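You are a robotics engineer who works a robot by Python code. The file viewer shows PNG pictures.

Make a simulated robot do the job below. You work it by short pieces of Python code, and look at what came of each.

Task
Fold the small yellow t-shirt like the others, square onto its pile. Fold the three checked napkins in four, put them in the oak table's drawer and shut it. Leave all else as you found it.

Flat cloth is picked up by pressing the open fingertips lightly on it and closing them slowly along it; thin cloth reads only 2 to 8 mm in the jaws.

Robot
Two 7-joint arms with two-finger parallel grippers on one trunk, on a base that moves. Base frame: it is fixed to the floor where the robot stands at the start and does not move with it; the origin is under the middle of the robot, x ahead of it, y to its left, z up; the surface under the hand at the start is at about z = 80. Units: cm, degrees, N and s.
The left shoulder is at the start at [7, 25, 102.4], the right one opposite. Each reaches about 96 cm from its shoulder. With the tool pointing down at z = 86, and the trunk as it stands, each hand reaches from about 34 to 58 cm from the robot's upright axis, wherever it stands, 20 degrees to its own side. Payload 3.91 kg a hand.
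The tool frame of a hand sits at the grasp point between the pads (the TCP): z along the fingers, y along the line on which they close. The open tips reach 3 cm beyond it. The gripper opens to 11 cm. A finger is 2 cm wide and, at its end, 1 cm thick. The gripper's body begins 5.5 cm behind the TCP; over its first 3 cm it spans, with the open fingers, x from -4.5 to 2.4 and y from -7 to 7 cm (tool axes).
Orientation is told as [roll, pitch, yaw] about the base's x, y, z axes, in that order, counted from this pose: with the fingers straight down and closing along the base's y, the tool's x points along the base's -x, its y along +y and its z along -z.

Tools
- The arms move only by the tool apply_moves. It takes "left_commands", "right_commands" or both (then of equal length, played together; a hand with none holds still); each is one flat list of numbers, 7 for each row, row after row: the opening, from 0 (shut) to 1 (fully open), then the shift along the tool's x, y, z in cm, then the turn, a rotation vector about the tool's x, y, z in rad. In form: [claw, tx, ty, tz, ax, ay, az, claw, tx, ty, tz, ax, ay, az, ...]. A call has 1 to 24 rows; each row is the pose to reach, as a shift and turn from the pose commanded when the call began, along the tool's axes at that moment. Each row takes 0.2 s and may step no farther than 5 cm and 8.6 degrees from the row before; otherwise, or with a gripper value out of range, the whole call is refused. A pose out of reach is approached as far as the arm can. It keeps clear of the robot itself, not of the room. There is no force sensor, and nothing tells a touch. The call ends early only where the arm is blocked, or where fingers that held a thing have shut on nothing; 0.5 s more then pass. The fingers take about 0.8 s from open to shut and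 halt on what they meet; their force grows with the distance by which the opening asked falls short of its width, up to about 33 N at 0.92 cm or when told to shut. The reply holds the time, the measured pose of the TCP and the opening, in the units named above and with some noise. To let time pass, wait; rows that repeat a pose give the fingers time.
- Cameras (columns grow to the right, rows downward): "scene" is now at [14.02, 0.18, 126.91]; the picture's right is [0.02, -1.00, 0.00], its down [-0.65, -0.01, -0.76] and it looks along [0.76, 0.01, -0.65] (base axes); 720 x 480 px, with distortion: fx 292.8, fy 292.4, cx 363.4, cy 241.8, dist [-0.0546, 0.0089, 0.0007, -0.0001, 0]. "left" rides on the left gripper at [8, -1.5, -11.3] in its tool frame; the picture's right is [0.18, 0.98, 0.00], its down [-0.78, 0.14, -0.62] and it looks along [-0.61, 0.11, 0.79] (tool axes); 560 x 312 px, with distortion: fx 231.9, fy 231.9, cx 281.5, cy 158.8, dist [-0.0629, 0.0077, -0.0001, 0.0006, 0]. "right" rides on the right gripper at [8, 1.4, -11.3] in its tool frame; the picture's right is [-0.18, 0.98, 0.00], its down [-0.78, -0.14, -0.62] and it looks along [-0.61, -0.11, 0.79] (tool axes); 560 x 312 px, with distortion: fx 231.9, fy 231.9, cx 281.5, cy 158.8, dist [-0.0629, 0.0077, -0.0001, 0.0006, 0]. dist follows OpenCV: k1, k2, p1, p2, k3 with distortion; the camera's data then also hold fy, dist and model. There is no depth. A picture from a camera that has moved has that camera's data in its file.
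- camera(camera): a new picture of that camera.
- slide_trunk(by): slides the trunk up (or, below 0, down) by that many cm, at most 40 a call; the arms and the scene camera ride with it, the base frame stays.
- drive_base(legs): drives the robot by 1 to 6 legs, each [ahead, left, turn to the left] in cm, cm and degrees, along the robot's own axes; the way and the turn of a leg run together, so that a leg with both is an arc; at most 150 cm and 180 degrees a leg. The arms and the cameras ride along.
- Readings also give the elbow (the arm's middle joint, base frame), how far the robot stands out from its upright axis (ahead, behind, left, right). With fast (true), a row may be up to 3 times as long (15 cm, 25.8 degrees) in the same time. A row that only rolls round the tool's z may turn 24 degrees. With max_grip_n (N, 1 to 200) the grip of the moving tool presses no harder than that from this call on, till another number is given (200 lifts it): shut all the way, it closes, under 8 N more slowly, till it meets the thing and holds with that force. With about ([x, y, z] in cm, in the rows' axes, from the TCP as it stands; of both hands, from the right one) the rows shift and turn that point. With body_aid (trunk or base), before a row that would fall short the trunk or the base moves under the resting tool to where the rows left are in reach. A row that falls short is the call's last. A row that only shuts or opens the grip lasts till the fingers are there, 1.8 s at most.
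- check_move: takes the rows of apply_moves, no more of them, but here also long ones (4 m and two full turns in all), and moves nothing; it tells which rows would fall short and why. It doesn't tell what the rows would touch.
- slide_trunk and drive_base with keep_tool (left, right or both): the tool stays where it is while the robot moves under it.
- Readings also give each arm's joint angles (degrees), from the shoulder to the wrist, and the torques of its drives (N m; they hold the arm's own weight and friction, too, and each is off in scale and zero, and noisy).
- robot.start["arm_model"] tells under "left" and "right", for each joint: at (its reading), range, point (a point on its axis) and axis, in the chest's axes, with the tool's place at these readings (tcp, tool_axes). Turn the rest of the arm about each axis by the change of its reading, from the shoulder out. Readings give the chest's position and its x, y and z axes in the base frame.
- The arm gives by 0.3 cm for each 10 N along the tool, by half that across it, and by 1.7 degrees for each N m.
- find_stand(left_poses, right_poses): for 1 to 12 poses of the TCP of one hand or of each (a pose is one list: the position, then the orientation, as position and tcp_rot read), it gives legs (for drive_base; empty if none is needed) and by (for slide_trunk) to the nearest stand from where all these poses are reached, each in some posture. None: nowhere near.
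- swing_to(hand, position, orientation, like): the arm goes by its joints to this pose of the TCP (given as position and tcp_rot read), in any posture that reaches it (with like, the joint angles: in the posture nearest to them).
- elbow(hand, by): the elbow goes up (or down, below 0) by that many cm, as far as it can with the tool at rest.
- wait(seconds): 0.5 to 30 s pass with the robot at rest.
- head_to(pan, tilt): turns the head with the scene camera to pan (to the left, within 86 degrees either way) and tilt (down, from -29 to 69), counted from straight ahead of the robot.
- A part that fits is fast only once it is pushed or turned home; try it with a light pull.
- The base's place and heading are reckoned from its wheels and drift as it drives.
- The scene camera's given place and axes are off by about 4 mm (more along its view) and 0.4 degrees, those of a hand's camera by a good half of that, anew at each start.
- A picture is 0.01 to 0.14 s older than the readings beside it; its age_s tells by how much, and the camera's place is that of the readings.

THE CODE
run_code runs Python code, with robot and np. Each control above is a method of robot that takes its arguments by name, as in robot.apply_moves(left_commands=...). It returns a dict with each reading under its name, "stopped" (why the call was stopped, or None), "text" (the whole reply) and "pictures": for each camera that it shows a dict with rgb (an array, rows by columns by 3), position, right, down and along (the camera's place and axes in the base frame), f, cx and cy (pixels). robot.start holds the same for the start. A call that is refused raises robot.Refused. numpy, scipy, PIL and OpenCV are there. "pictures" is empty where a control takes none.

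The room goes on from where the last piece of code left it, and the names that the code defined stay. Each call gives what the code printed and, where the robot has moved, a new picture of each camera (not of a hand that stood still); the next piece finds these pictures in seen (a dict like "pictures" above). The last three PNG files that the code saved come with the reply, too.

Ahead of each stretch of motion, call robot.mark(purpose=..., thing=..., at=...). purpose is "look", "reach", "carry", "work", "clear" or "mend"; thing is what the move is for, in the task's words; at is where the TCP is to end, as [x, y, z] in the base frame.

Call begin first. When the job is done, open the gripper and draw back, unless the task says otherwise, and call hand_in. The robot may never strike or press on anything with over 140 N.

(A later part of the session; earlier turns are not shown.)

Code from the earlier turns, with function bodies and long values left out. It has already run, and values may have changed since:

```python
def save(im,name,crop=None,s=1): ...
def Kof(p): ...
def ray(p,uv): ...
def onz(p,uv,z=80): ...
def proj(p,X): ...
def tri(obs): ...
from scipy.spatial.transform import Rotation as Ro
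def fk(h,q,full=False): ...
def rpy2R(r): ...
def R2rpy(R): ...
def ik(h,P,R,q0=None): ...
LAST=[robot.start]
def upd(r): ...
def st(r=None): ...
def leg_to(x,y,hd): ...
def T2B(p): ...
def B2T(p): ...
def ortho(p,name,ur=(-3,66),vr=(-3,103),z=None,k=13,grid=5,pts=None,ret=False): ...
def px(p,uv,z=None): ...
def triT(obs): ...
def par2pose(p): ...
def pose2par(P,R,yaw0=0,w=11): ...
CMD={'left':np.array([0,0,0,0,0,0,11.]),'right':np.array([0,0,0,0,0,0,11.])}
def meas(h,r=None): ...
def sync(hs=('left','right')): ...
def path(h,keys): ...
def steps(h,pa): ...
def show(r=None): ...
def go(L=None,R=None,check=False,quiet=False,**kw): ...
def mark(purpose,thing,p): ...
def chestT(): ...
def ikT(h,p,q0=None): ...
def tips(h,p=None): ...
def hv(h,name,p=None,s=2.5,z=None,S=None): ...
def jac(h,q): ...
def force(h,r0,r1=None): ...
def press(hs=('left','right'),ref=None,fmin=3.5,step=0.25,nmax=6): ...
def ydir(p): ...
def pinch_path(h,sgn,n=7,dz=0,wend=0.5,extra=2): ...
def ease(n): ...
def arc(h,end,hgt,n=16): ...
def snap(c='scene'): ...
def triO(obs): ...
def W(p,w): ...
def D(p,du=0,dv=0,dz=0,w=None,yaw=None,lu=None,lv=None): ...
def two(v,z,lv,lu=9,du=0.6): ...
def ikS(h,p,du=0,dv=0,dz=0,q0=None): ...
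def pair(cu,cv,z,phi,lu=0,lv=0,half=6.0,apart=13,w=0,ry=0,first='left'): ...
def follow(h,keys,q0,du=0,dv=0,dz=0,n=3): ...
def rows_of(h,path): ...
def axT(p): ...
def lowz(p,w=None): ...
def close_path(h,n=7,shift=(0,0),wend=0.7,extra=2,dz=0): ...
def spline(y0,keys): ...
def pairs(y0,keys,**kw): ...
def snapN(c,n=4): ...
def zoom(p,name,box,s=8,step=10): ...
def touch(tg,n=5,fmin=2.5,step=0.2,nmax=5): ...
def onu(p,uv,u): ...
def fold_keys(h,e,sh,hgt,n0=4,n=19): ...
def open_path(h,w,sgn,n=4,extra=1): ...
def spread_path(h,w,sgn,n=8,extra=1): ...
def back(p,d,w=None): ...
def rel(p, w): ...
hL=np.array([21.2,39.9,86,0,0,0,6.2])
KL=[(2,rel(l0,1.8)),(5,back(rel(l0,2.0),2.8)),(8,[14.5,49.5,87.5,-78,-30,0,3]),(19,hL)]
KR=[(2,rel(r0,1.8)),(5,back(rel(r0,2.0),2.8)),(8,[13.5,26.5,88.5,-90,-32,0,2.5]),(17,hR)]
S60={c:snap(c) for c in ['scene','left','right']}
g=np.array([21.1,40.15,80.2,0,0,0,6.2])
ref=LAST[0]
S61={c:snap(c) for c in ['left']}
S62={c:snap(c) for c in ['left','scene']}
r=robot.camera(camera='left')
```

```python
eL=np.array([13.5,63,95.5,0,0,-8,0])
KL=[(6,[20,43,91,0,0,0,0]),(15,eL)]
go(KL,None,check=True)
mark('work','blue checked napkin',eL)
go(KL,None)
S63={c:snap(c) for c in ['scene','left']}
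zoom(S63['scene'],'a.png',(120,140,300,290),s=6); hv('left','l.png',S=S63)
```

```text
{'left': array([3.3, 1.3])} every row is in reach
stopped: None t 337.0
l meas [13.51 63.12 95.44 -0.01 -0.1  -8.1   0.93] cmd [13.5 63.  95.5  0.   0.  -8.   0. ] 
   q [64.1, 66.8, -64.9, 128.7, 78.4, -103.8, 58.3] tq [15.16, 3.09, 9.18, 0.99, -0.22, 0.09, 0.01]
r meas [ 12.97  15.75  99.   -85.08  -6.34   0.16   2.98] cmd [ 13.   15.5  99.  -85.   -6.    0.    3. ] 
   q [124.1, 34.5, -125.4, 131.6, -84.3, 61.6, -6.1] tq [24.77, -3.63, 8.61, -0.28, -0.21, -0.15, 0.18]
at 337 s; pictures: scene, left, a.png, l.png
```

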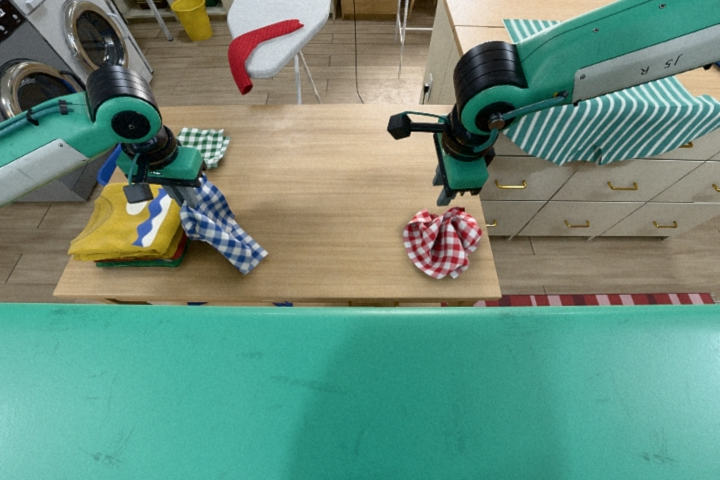

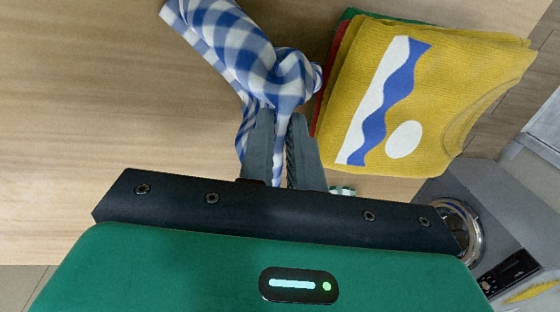

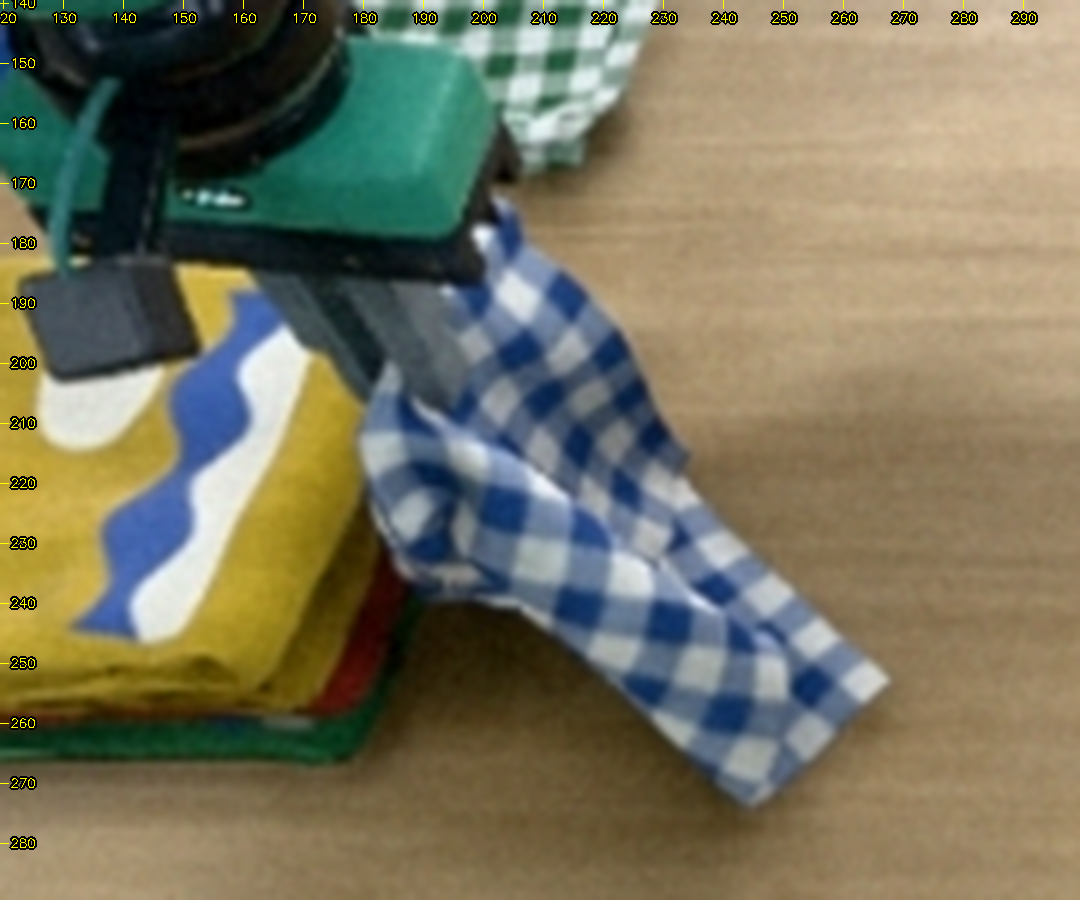

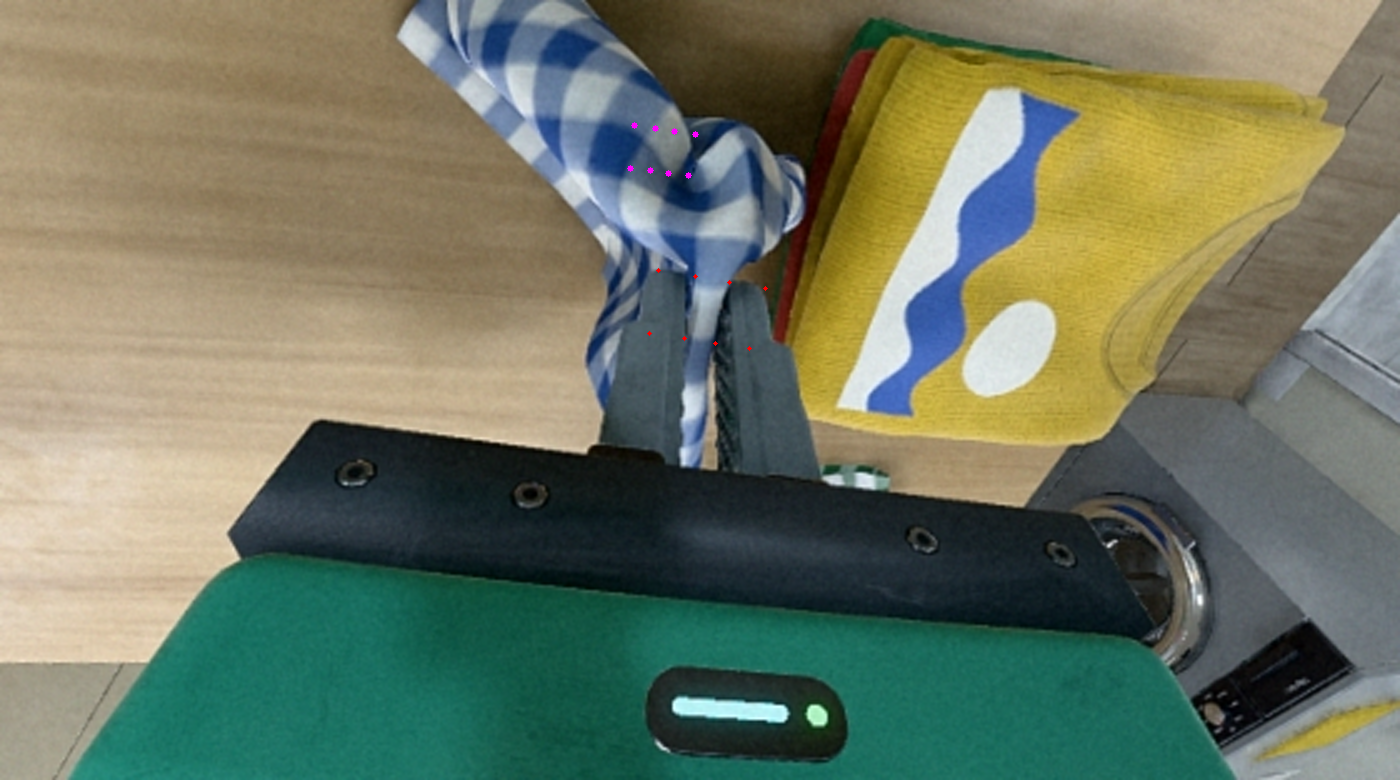

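```python
print('white',triT([(S63['scene'],(267.5,252.7)),(S63['left'],(159,15))]),px(S63['scene'],(267.5,252.7)),px(S63['left'],(159,15)))
for z in (80.4,83,86,89): print(z,px(S63['scene'],(234.5,215.5),z),px(S63['scene'],(245,274),z),px(S63['left'],(242,163),z))
zoom(S63['left'],'a.png',(150,0,340,190),s=5)
zoom(S63['scene'],'b.png',(170,160,280,285),s=9)
```

```text
white (array([10.38, 51.53, 80.95]), array([0.23, 0.23])) [10.92 51.69 80.3 ] [10.28 51.46 80.3 ]
80.4 [21.13 61.59 80.4 ] [ 5.56 55.93 80.4 ] [29.85 61.67 80.4 ]
83 [19.44 60.22 83.  ] [ 4.54 54.8  83.  ] [27.67 61.49 83.  ]
86 [17.49 58.63 86.  ] [ 3.36 53.49 86.  ] [25.15 61.28 86.  ]
89 [15.53 57.04 89.  ] [ 2.17 52.18 89.  ] [22.64 61.07 89.  ]
at 337 s; pictures: a.png, b.png
```

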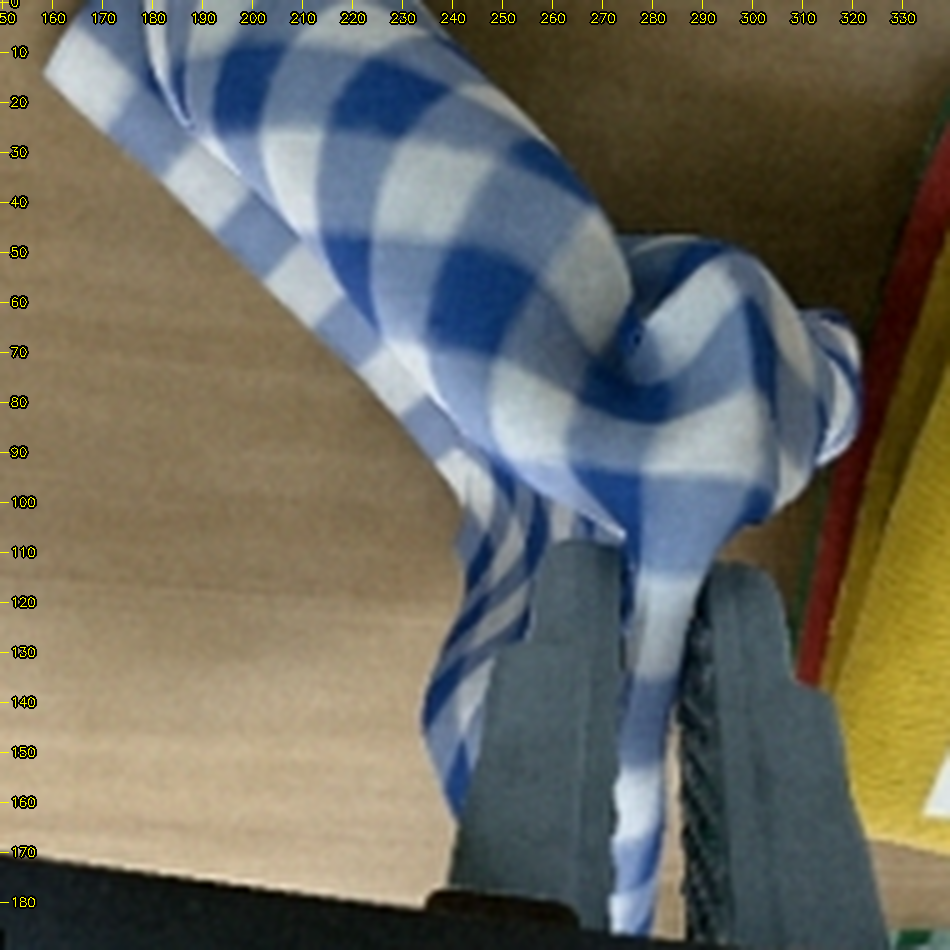

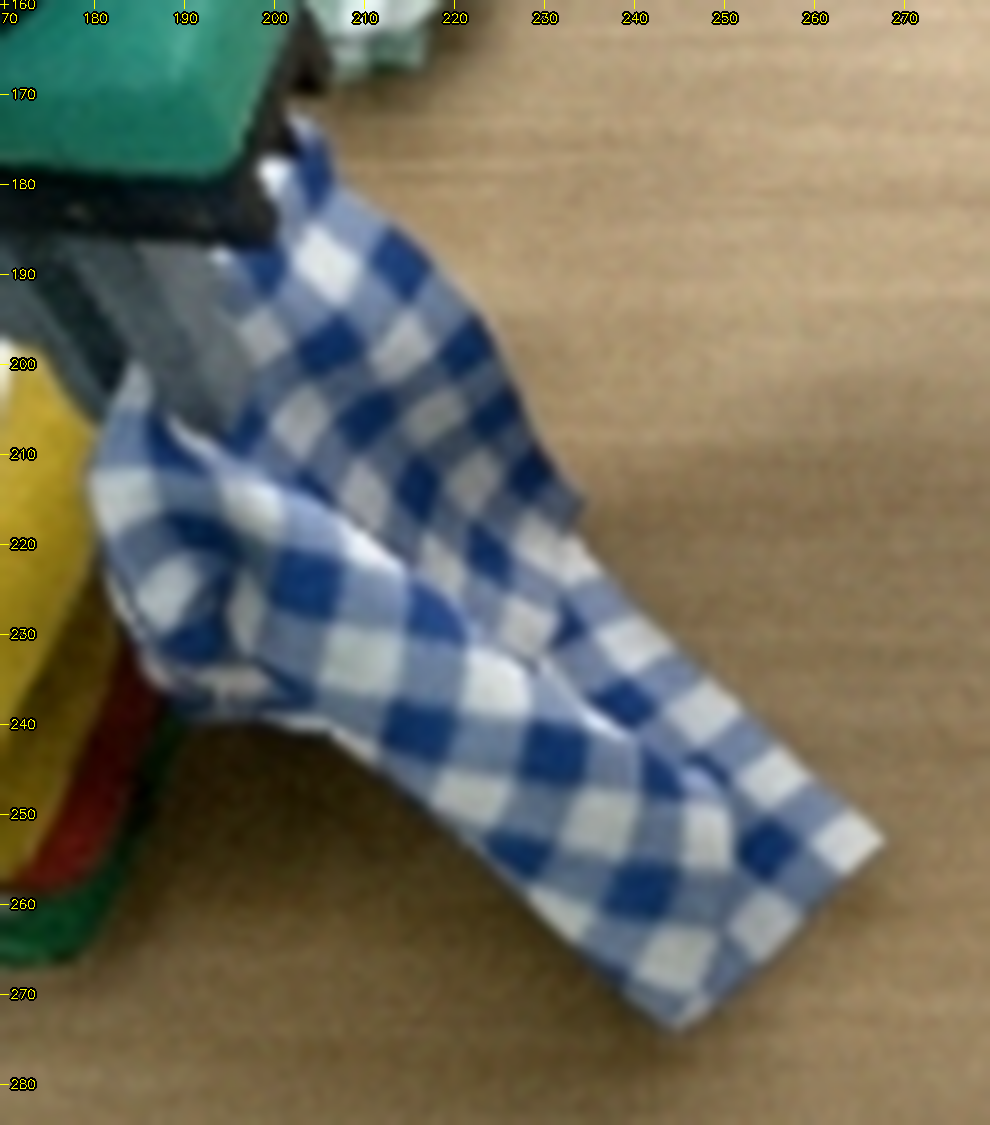

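```python
eL=np.array([30,50,108,-90,-10,0,0]); eR=np.array([28.5,32,98,-90,0,-68,4])
KL=[(5,[16,61.5,102,-15,-2,-6,0]),(18,eL)]; KR=[(18,eR)]
print(ikT('left',eL),ikT('right',eR),ikT('right',D(eR,dv=12,dz=-3)))
go(KL,KR,check=True)
```

```text
(array([  84.,   41.,  -66.,  104.,   81., -105.,  -31.]), 0.0) (array([ 70.,  38., -82.,  97., -51.,  36., -62.]), 0.0) (array([ 68.,  23., -84.,  90., -61.,  30., -54.]), 0.0)
{'left': array([1.9, 7.9]), 'right': array([1.8, 5.7])} every row is in reach
at 337 s; pictures: scene
```

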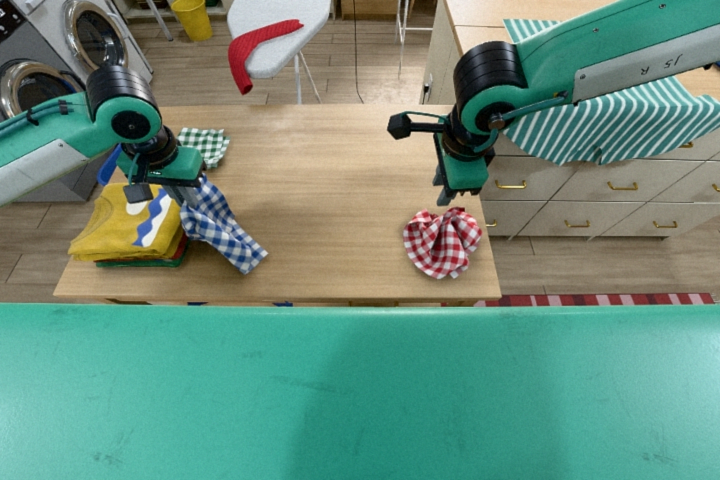

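```python
KL=[(6,[17.5,58,103,-12,-2,-6,0]),(18,eL)]
mark('mend','blue checked napkin',eL)
go(KL,KR)
S64={c:snap(c) for c in ['scene','left','right']}
zoom(S64['scene'],'a.png',(210,60,370,230),s=6); hv('left','l.png',S=S64); hv('right','r.png',S=S64)
```

```text
stopped: None t 341.3
l meas [ 30.02  50.12 107.98 -89.92 -10.1   -0.01   0.93] cmd [ 30.  50. 108. -90. -10.   0.   0.] 
   q [90.1, 43.6, -75.1, 104.8, 84.8, -99.4, -30.2] tq [23.0, -0.32, 10.39, -0.68, -0.46, 0.51, 0.01]
r meas [ 28.45  32.22  97.96 -89.82   0.07 -68.     3.9 ] cmd [ 28.5  32.   98.  -90.    0.  -68.    4. ] 
   q [74.3, 38.8, -88.7, 98.1, -44.4, 32.6, -66.9] tq [31.9, 2.09, 12.03, 2.52, 0.32, -0.71, 0.27]
at 342 s; pictures: scene, right, left, a.png, l.png, r.png
```

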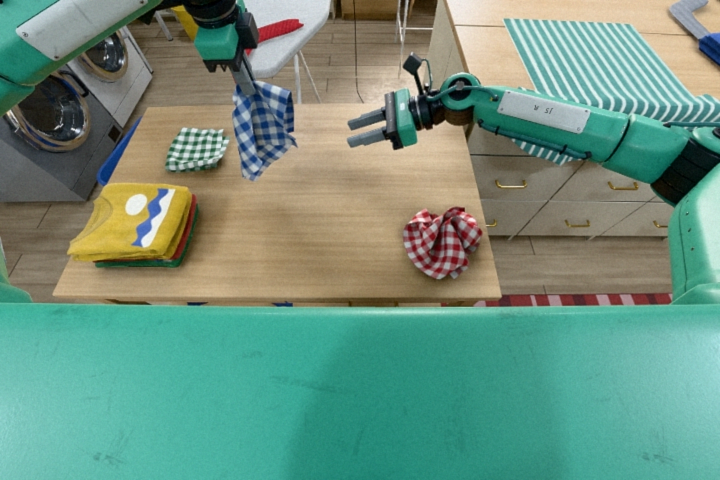

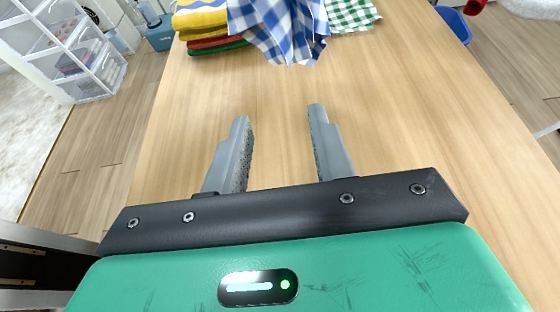

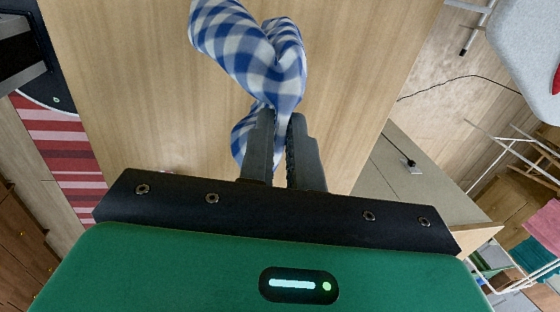

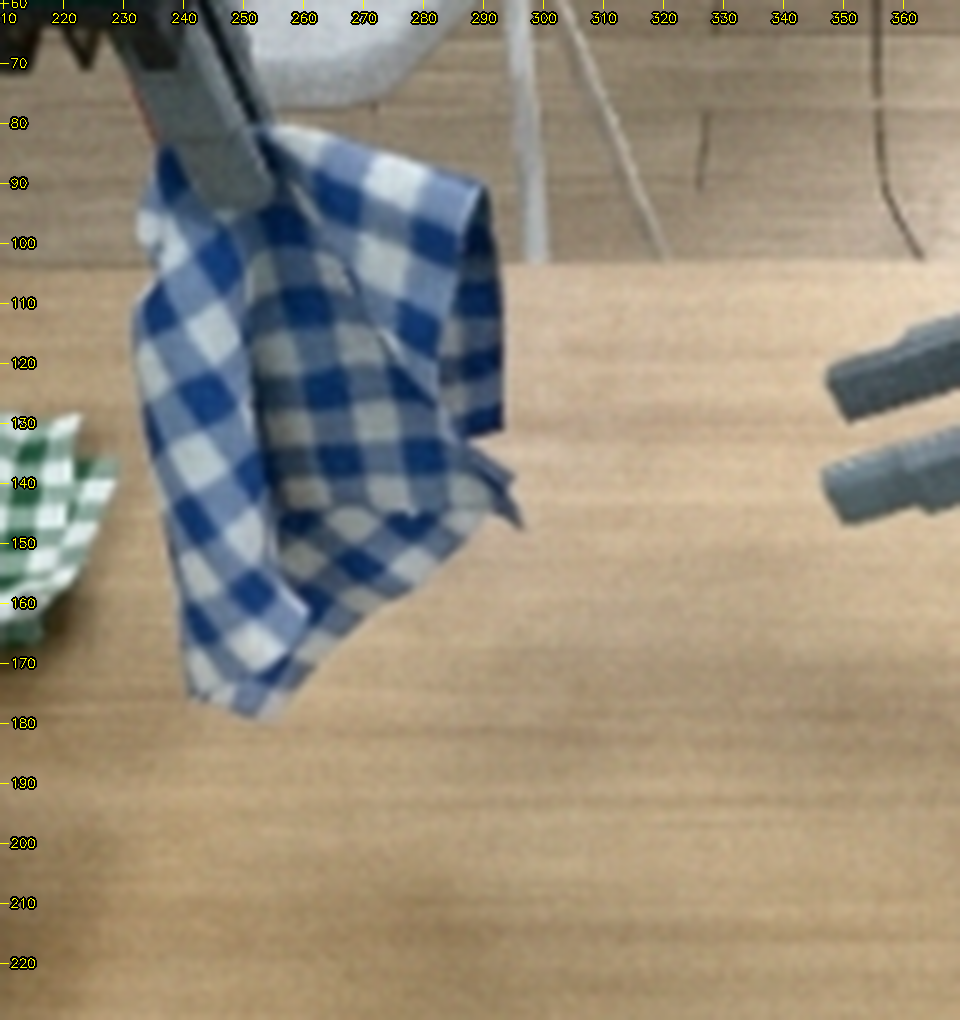

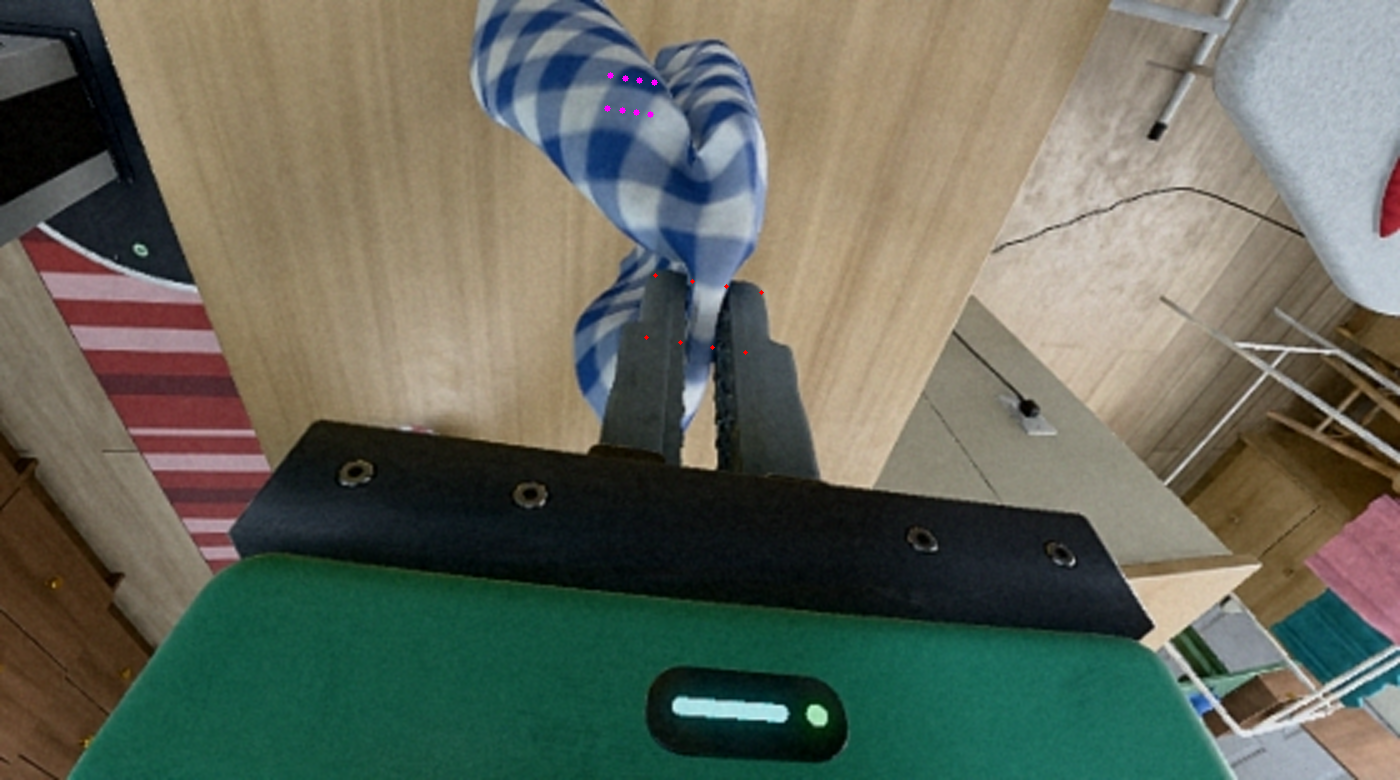

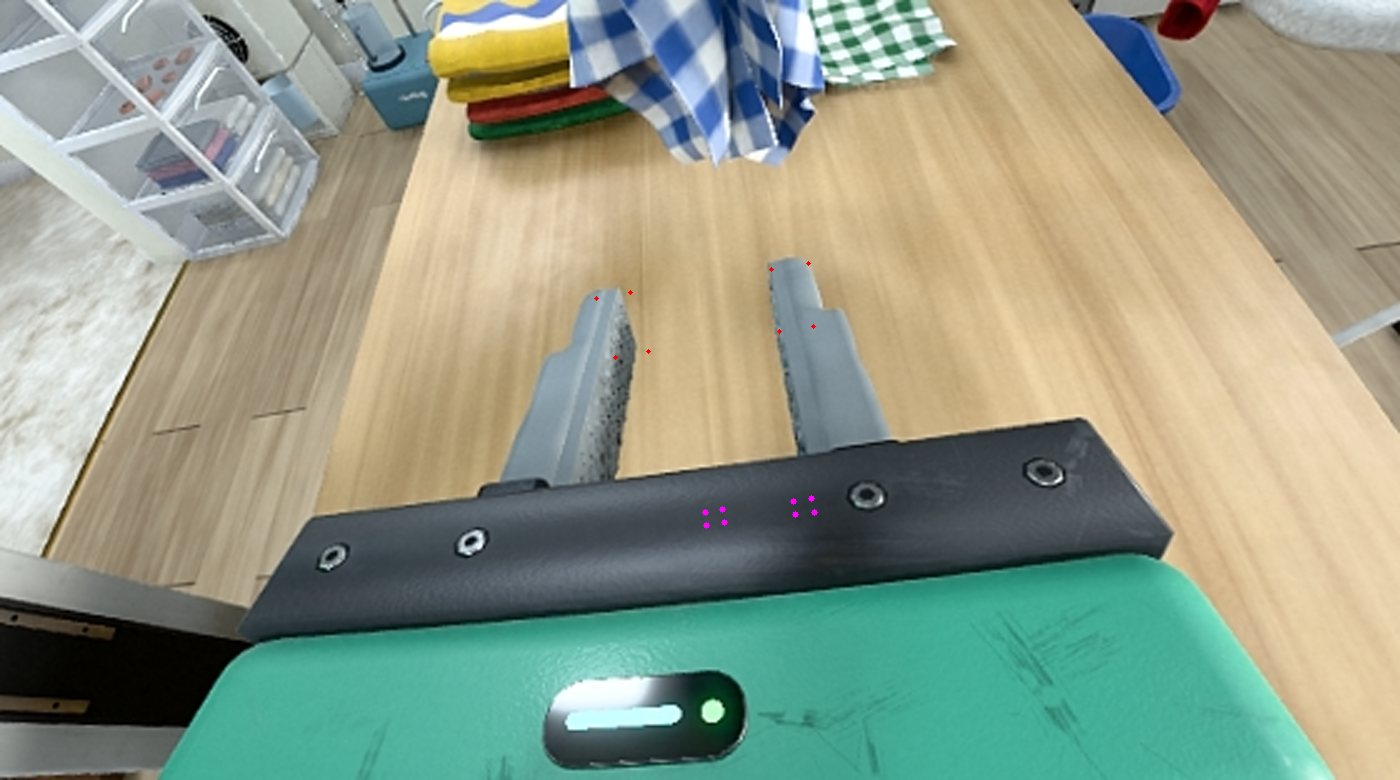

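```python
S65={c:snap(c) for c in ['scene','right']}
zoom(S65['right'],'a.png',(220,0,345,80),s=10); zoom(S65['scene'],'b.png',(225,75,310,190),s=9)
print('C2',triT([(S65['scene'],(296.5,147.5)),(S65['right'],(286.8,66.5))]))
print('C1',triT([(S65['scene'],(293,131.5)),(S65['right'],(329,36))]))
print('C2 edge',triT([(S65['scene'],(282.5,128)),(S65['right'],(268,22))]))
```

```text
C2 (array([29.35, 43.8 , 94.23]), array([0.53, 0.53]))
C1 (array([34.02, 45.31, 95.29]), array([0.12, 0.12]))
C2 edge (array([28.58, 45.22, 99.43]), array([1.19, 1.19]))
at 342 s; pictures: a.png, b.png
```

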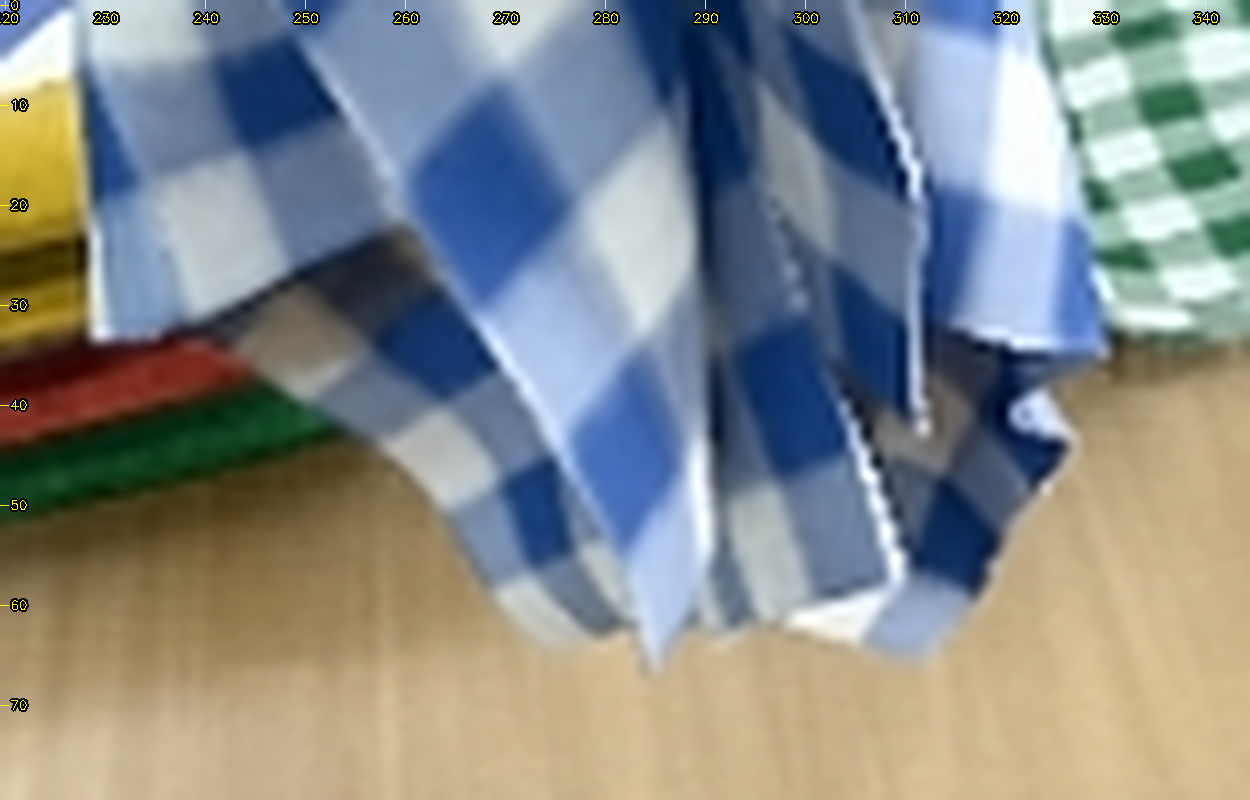

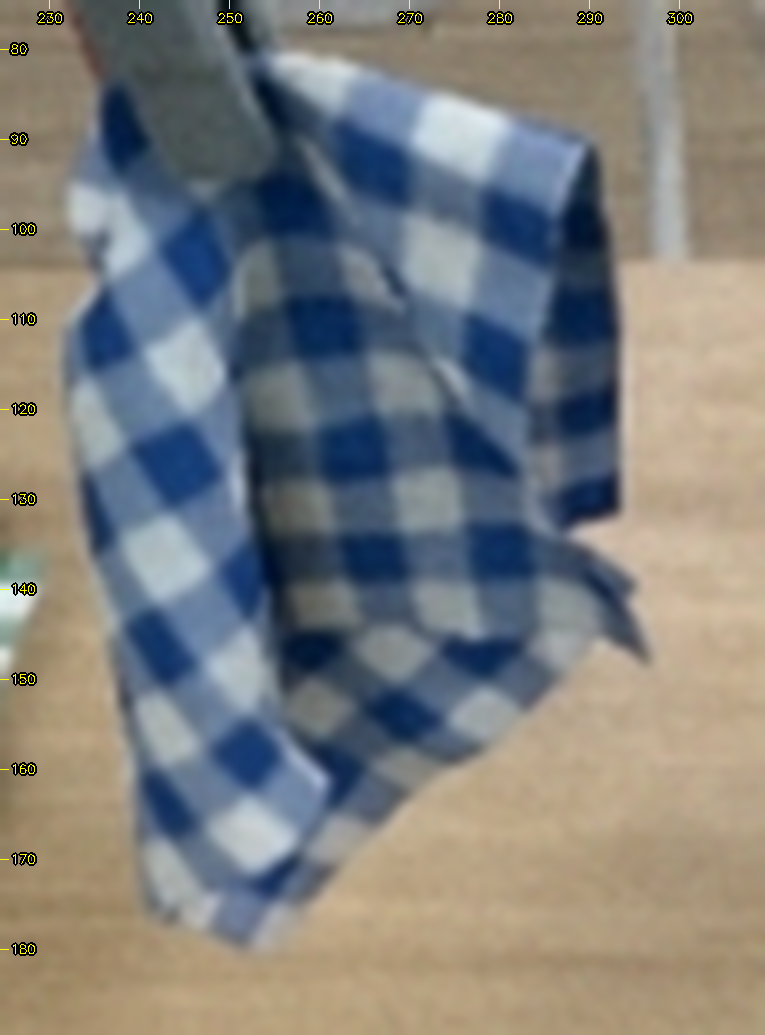

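```python
c2,e=triT([(S65['scene'],(296.5,148)),(S65['right'],(285,67))]); print(c2,e)
print('C1',triT([(S65['scene'],(293,131.5)),(S65['right'],(311.5,43))]))
print('dl edge',triT([(S65['scene'],(284.5,131)),(S65['right'],(267,31))]),triT([(S65['scene'],(290,146)),(S65['right'],(290.5,35))]))
pre=np.array([c2[0]-0.5,c2[1]-2.8,c2[2]+1.6,-90,0,-72,3.2])
mark('mend','blue checked napkin',D(pre,dv=4.6))
go(None,[(7,pre)])
S66={c:snap(c) for c in ['scene','right']}
zoom(S66['right'],'a.png',(215,20,350,150),s=8); zoom(S66['scene'],'b.png',(235,85,340,190),s=9)
```

```text
[29.15 43.76 94.25] [0.55 0.55]
C1 (array([32.33, 44.61, 95.99]), array([0.54, 0.54]))
dl edge (array([28.35, 44.86, 98.81]), array([1.25, 1.25])) (array([29.7 , 45.59, 95.63]), array([0.55, 0.55]))
stopped: None t 344.8
l meas [ 30.02  50.18 107.93 -89.92 -10.1   -0.01   0.93] cmd [ 30.  50. 108. -90. -10.   0.   0.] 
   q [90.1, 43.6, -75.1, 104.9, 84.8, -99.4, -30.2] tq [24.62, -0.66, 10.71, -0.64, -0.44, 0.43, 0.08]
r meas [ 28.6   41.13  95.86 -90.19   0.01 -71.8    3.3 ] cmd [ 28.65  40.96  95.85 -90.     0.   -72.     3.2 ] 
   q [70.2, 27.6, -87.8, 91.9, -45.9, 26.9, -67.3] tq [33.03, 1.42, 12.31, 4.04, 0.47, -0.55, 0.23]
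at 345 s; pictures: scene, right, a.png, b.png
```

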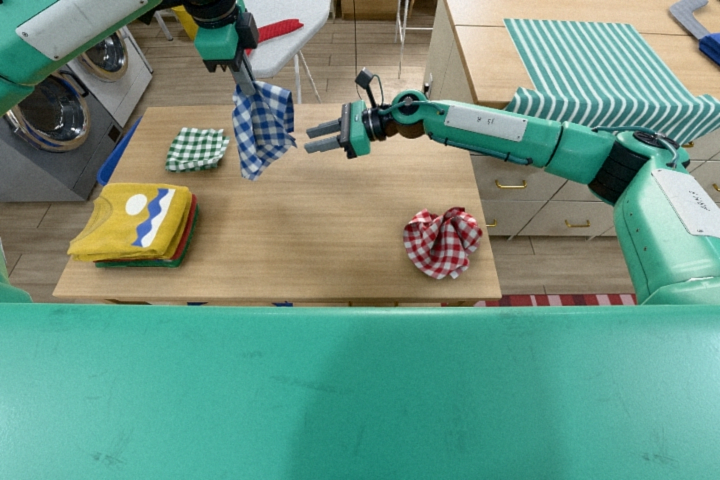

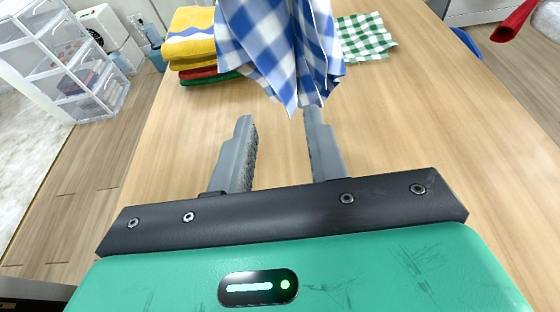

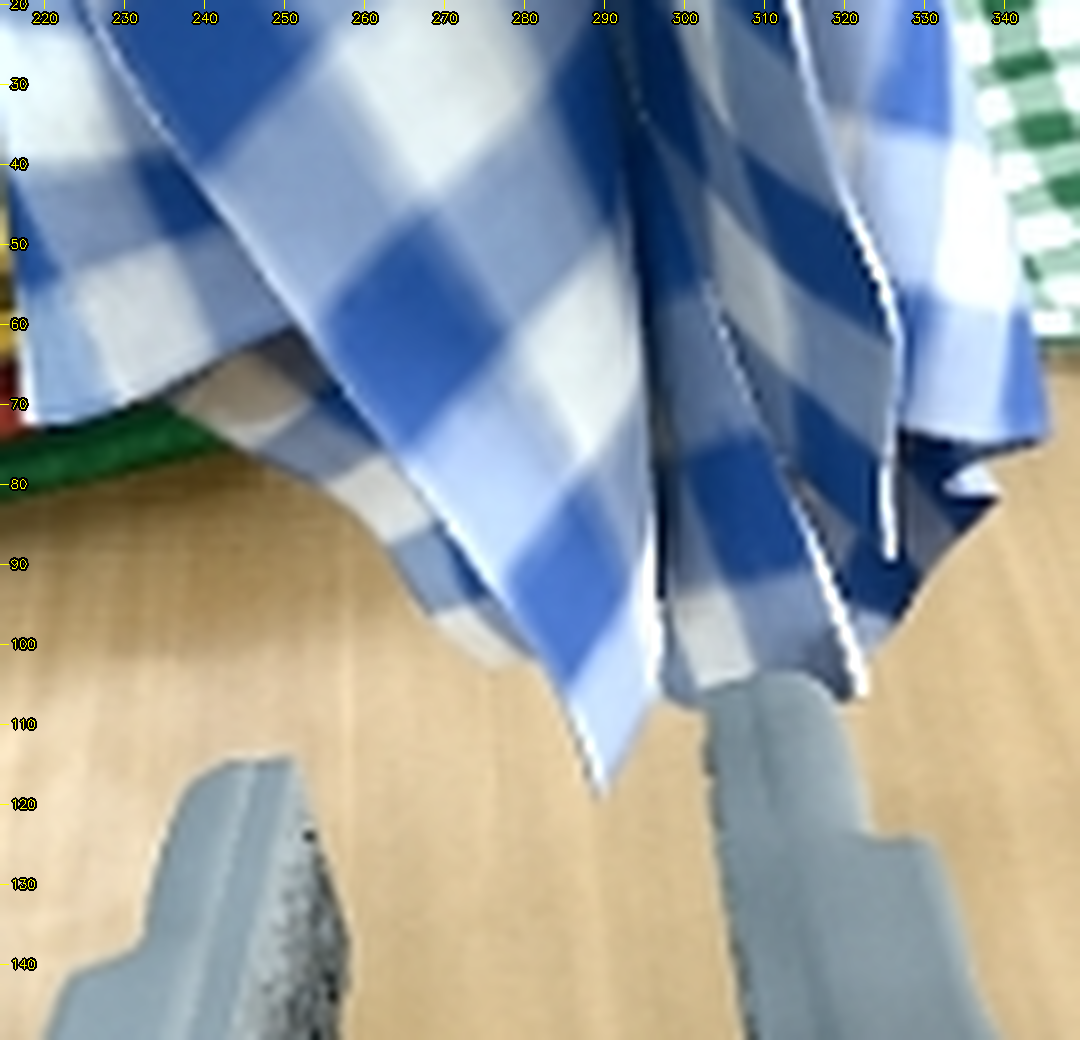

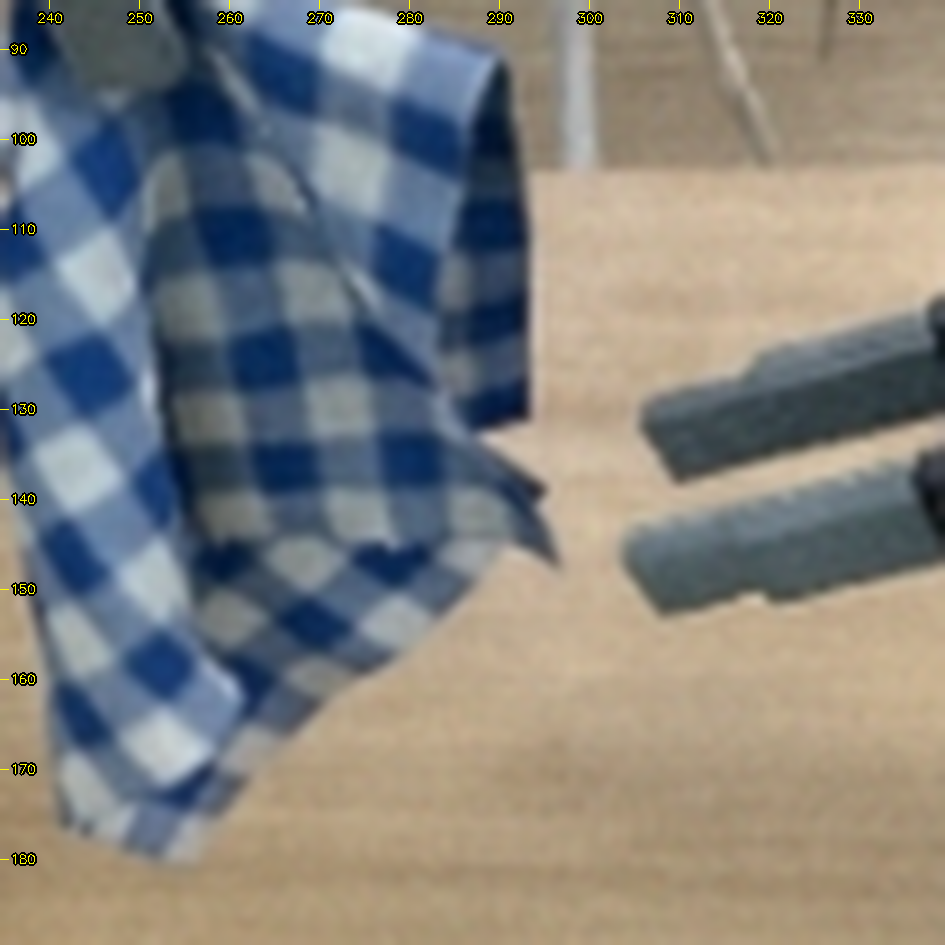

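```python
for nm,a,b in [('C2',(285,67),(289.5,119.5)),('C2 dl1',(282,57),(285.5,107)),('C2 dl2',(276,46),(277.5,95)),('C2 dl3',(267,32),(265.5,77)),('C2 wl',(289.5,58),(297,105)),('C3',(309.5,57.5),(322,106.5)),('C1',(311.5,43),(325.5,89.5))]:
    print(nm,triT([(S65['right'],a),(S66['right'],b)]))
print(B2T(tips('right')))
```

```text
C2 (array([28.96, 43.46, 93.87]), array([0.07, 0.07]))
C2 dl1 (array([28.81, 44.07, 94.76]), array([0.07, 0.07]))
C2 dl2 (array([28.43, 43.8 , 96.37]), array([0.08, 0.08]))
C2 dl3 (array([27.75, 44.78, 97.45]), array([0.09, 0.09]))
C2 wl (array([29.65, 45.43, 93.47]), array([0.15, 0.15]))
C3 (array([31.78, 44.15, 94.03]), array([0.07, 0.07]))
C1 (array([32.1 , 44.09, 95.81]), array([0.07, 0.07]))
[[26.95 40.82 94.92]
 [26.96 41.45 96.82]
 [25.95 40.82 94.92]
 [25.96 41.45 96.82]
 [30.25 40.82 94.91]
 [30.26 41.45 96.81]
 [31.25 40.82 94.9 ]
 [31.26 41.44 96.8 ]]
at 345 s; pictures: none, as the robot has not moved
```

```python
g=np.array([28.95,45.25,94.3,-90,0,-72,2.7])
mark('mend','blue checked napkin',g)
go(None,[(6,g)],quiet=True)
S67={c:snap(c) for c in ['right']}; zoom(S67['right'],'a.png',(215,40,350,170),s=7)
go(None,[(4,D(g,du=0.1,w=0))])
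S68={c:snap(c) for c in ['scene','right']}; zoom(S68['right'],'b.png',(215,40,350,170),s=7); zoom(S68['scene'],'c.png',(235,85,340,190),s=8)
```

```text
stopped: None t 352.7
l meas [ 30.02  50.19 107.93 -89.91 -10.1    0.08   0.93] cmd [ 30.  50. 108. -90. -10.   0.   0.] 
   q [90.1, 43.6, -75.1, 104.9, 84.8, -99.4, -30.2] tq [24.17, -1.44, 10.61, -0.46, -0.38, 0.48, 0.12]
r meas [ 28.96  45.43  94.33 -89.98   0.11 -71.9    0.19] cmd [ 29.05  45.25  94.3  -90.     0.   -72.     0.  ] 
   q [69.3, 21.7, -88.5, 87.2, -47.2, 25.4, -67.2] tq [33.7, -1.11, 11.78, 3.72, 0.36, -0.6, 0.12]
at 353 s; pictures: scene, right, a.png, b.png, c.png
```

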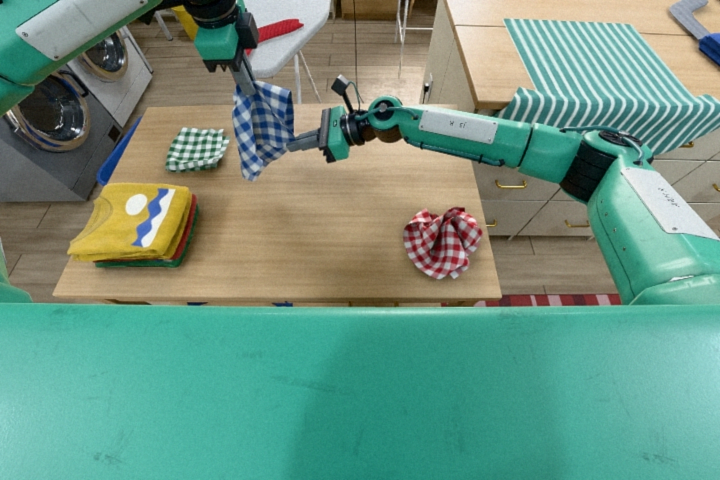

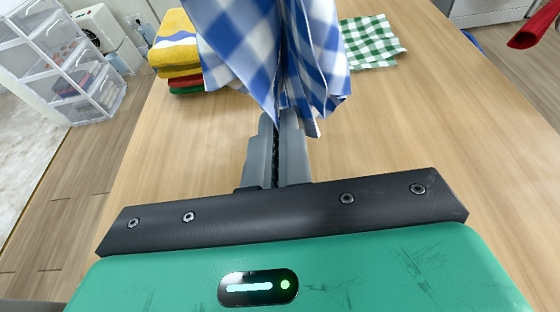

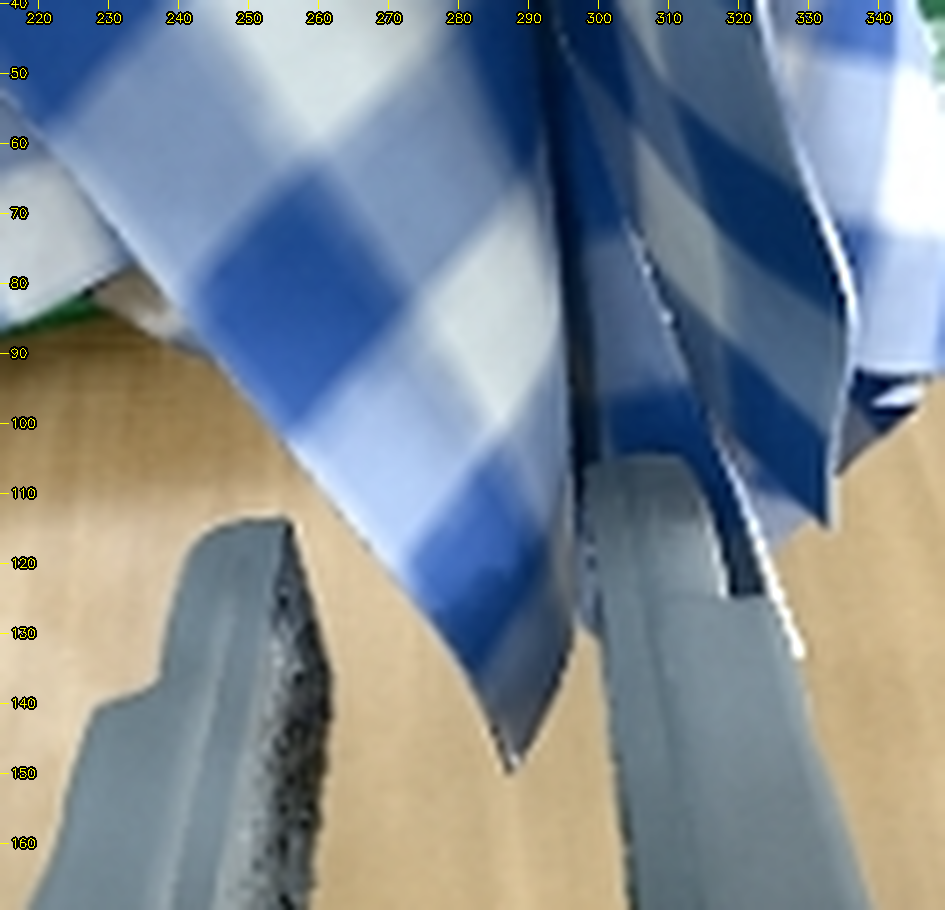

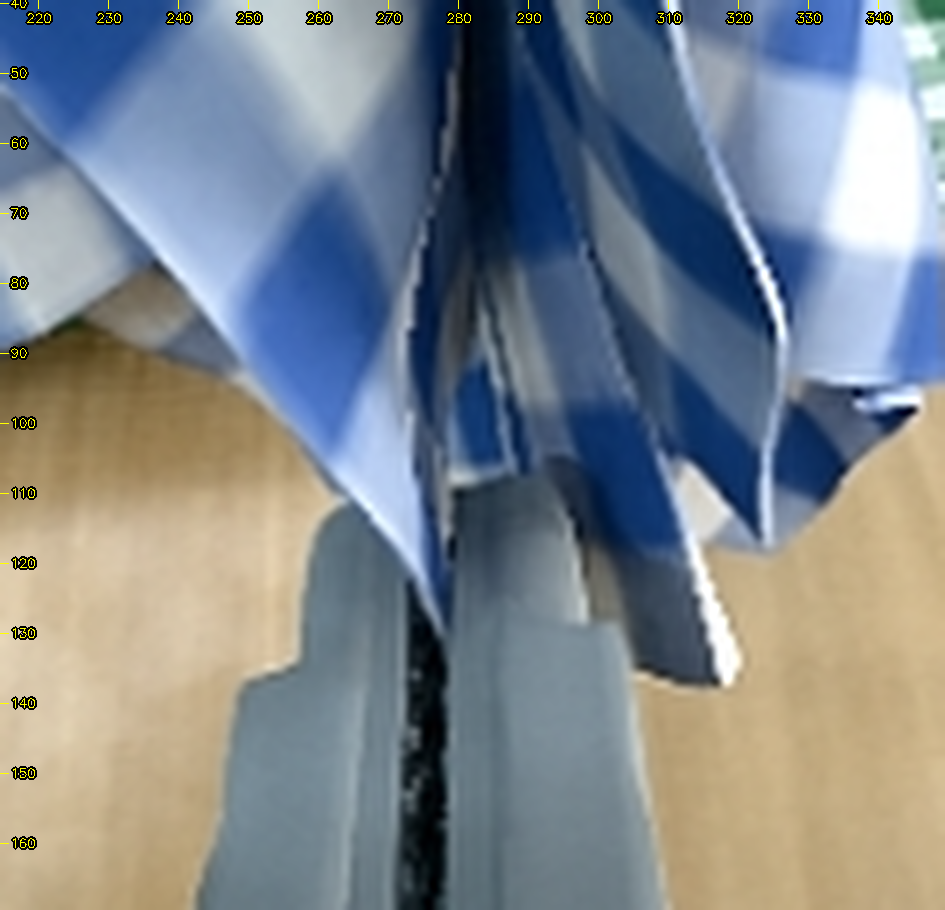

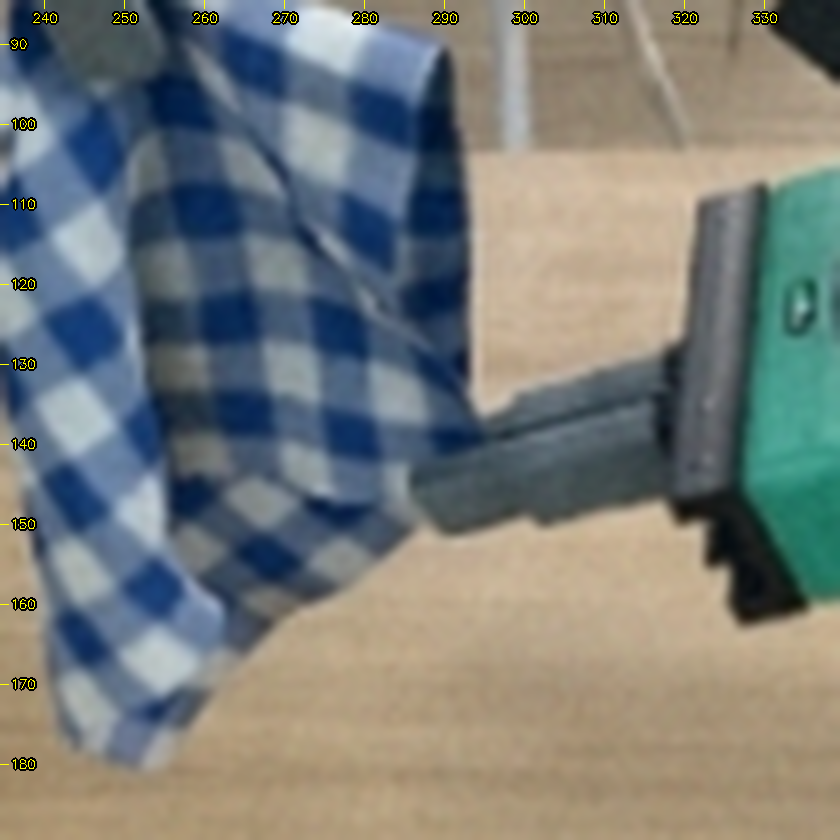

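```python
l0=CMD['left'].copy()
eR=np.array([32,33,122,-90,-22,-20,0]); eL=np.array([32,56,95,-90,0,68,3.5])
KR=[(8,[29.5,35.8,106.5,-90,-5,-45,0]),(11,[29.8,35.2,110,-90,-8,-40,0]),(23,eR)]
KL=[(7,l0),(9,D(l0,dv=0.2,w=3.2)),(13,[30.3,55.5,109,-90,-8,16,3.5]),(24,eL)]
print(ikT('left',eL),ikT('left',D(eL,dv=-14,dz=-2)),ikT('right',eR))
go(KL,KR,check=True)
```

```text
(array([ 44.,  51., -42.,  80., 128., -77., -80.]), 0.0) (array([ 44.,  41., -45.,  87., 118., -65., -71.]), 0.0) (array([ 126.,   21., -105.,   93.,  -70.,   61.,  -19.]), 0.0)
{'left': array([2.2, 6.3]), 'right': array([2.7, 4.7])} every row is in reach
at 353 s; pictures: scene
```

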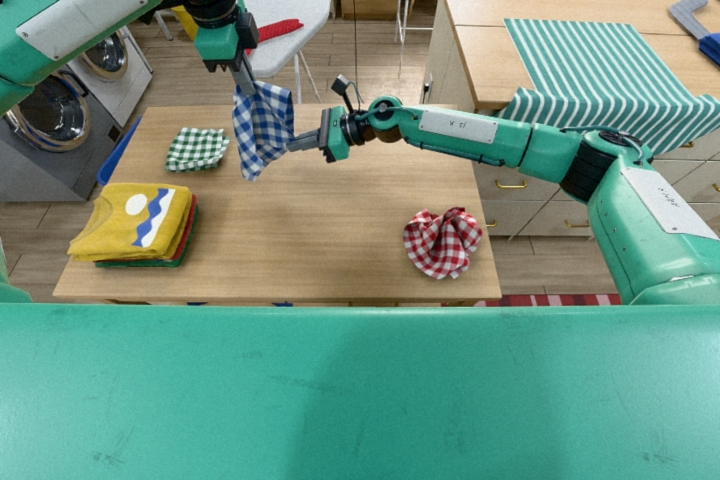

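```python
def joints_T(h,q):
    m=robot.start['arm_model'][h]; R=np.eye(3); t=np.zeros(3); out=[]
    for i in range(7):
        a=np.array(m['axis'][i]); p=np.array(m['point'][i]); out.append(R@p+t)
        Ri=Ro.from_rotvec(a*np.radians(q[i]-m['at'][i])).as_matrix(); t=t+R@(p-Ri@p); R=R@Ri
    out.append(R@np.array(m['tcp'])+t)
    C=np.array(LAST[0]['chest axes']).T
    return np.round(B2T(np.array(out)@C.T+LAST[0]['chest position']),1)
print(joints_T('left',ikT('left',eL)[0])); print(joints_T('left',ikT('left',D(eL,dv=-14,dz=-2))[0]))
```

```text
[[-23.2  46.9 119.4]
 [-23.3  54.4 119.4]
 [-18.   63.8 113.9]
 [ -4.1  84.7 101.5]
 [  7.8  83.1 101.3]
 [ 31.9  76.2 102.8]
 [ 31.9  71.1 100.7]
 [ 31.8  58.6  95.6]]
[[-23.2  46.9 119.4]
 [-23.3  54.4 119.4]
 [-17.   62.3 112.8]
 [ -0.7  79.7  97.9]
 [ 10.4  75.2  98.3]
 [ 32.   62.7 101.6]
 [ 32.1  57.6  99.5]
 [ 32.2  45.   94.5]]
at 353 s; pictures: none, as the robot has not moved
```

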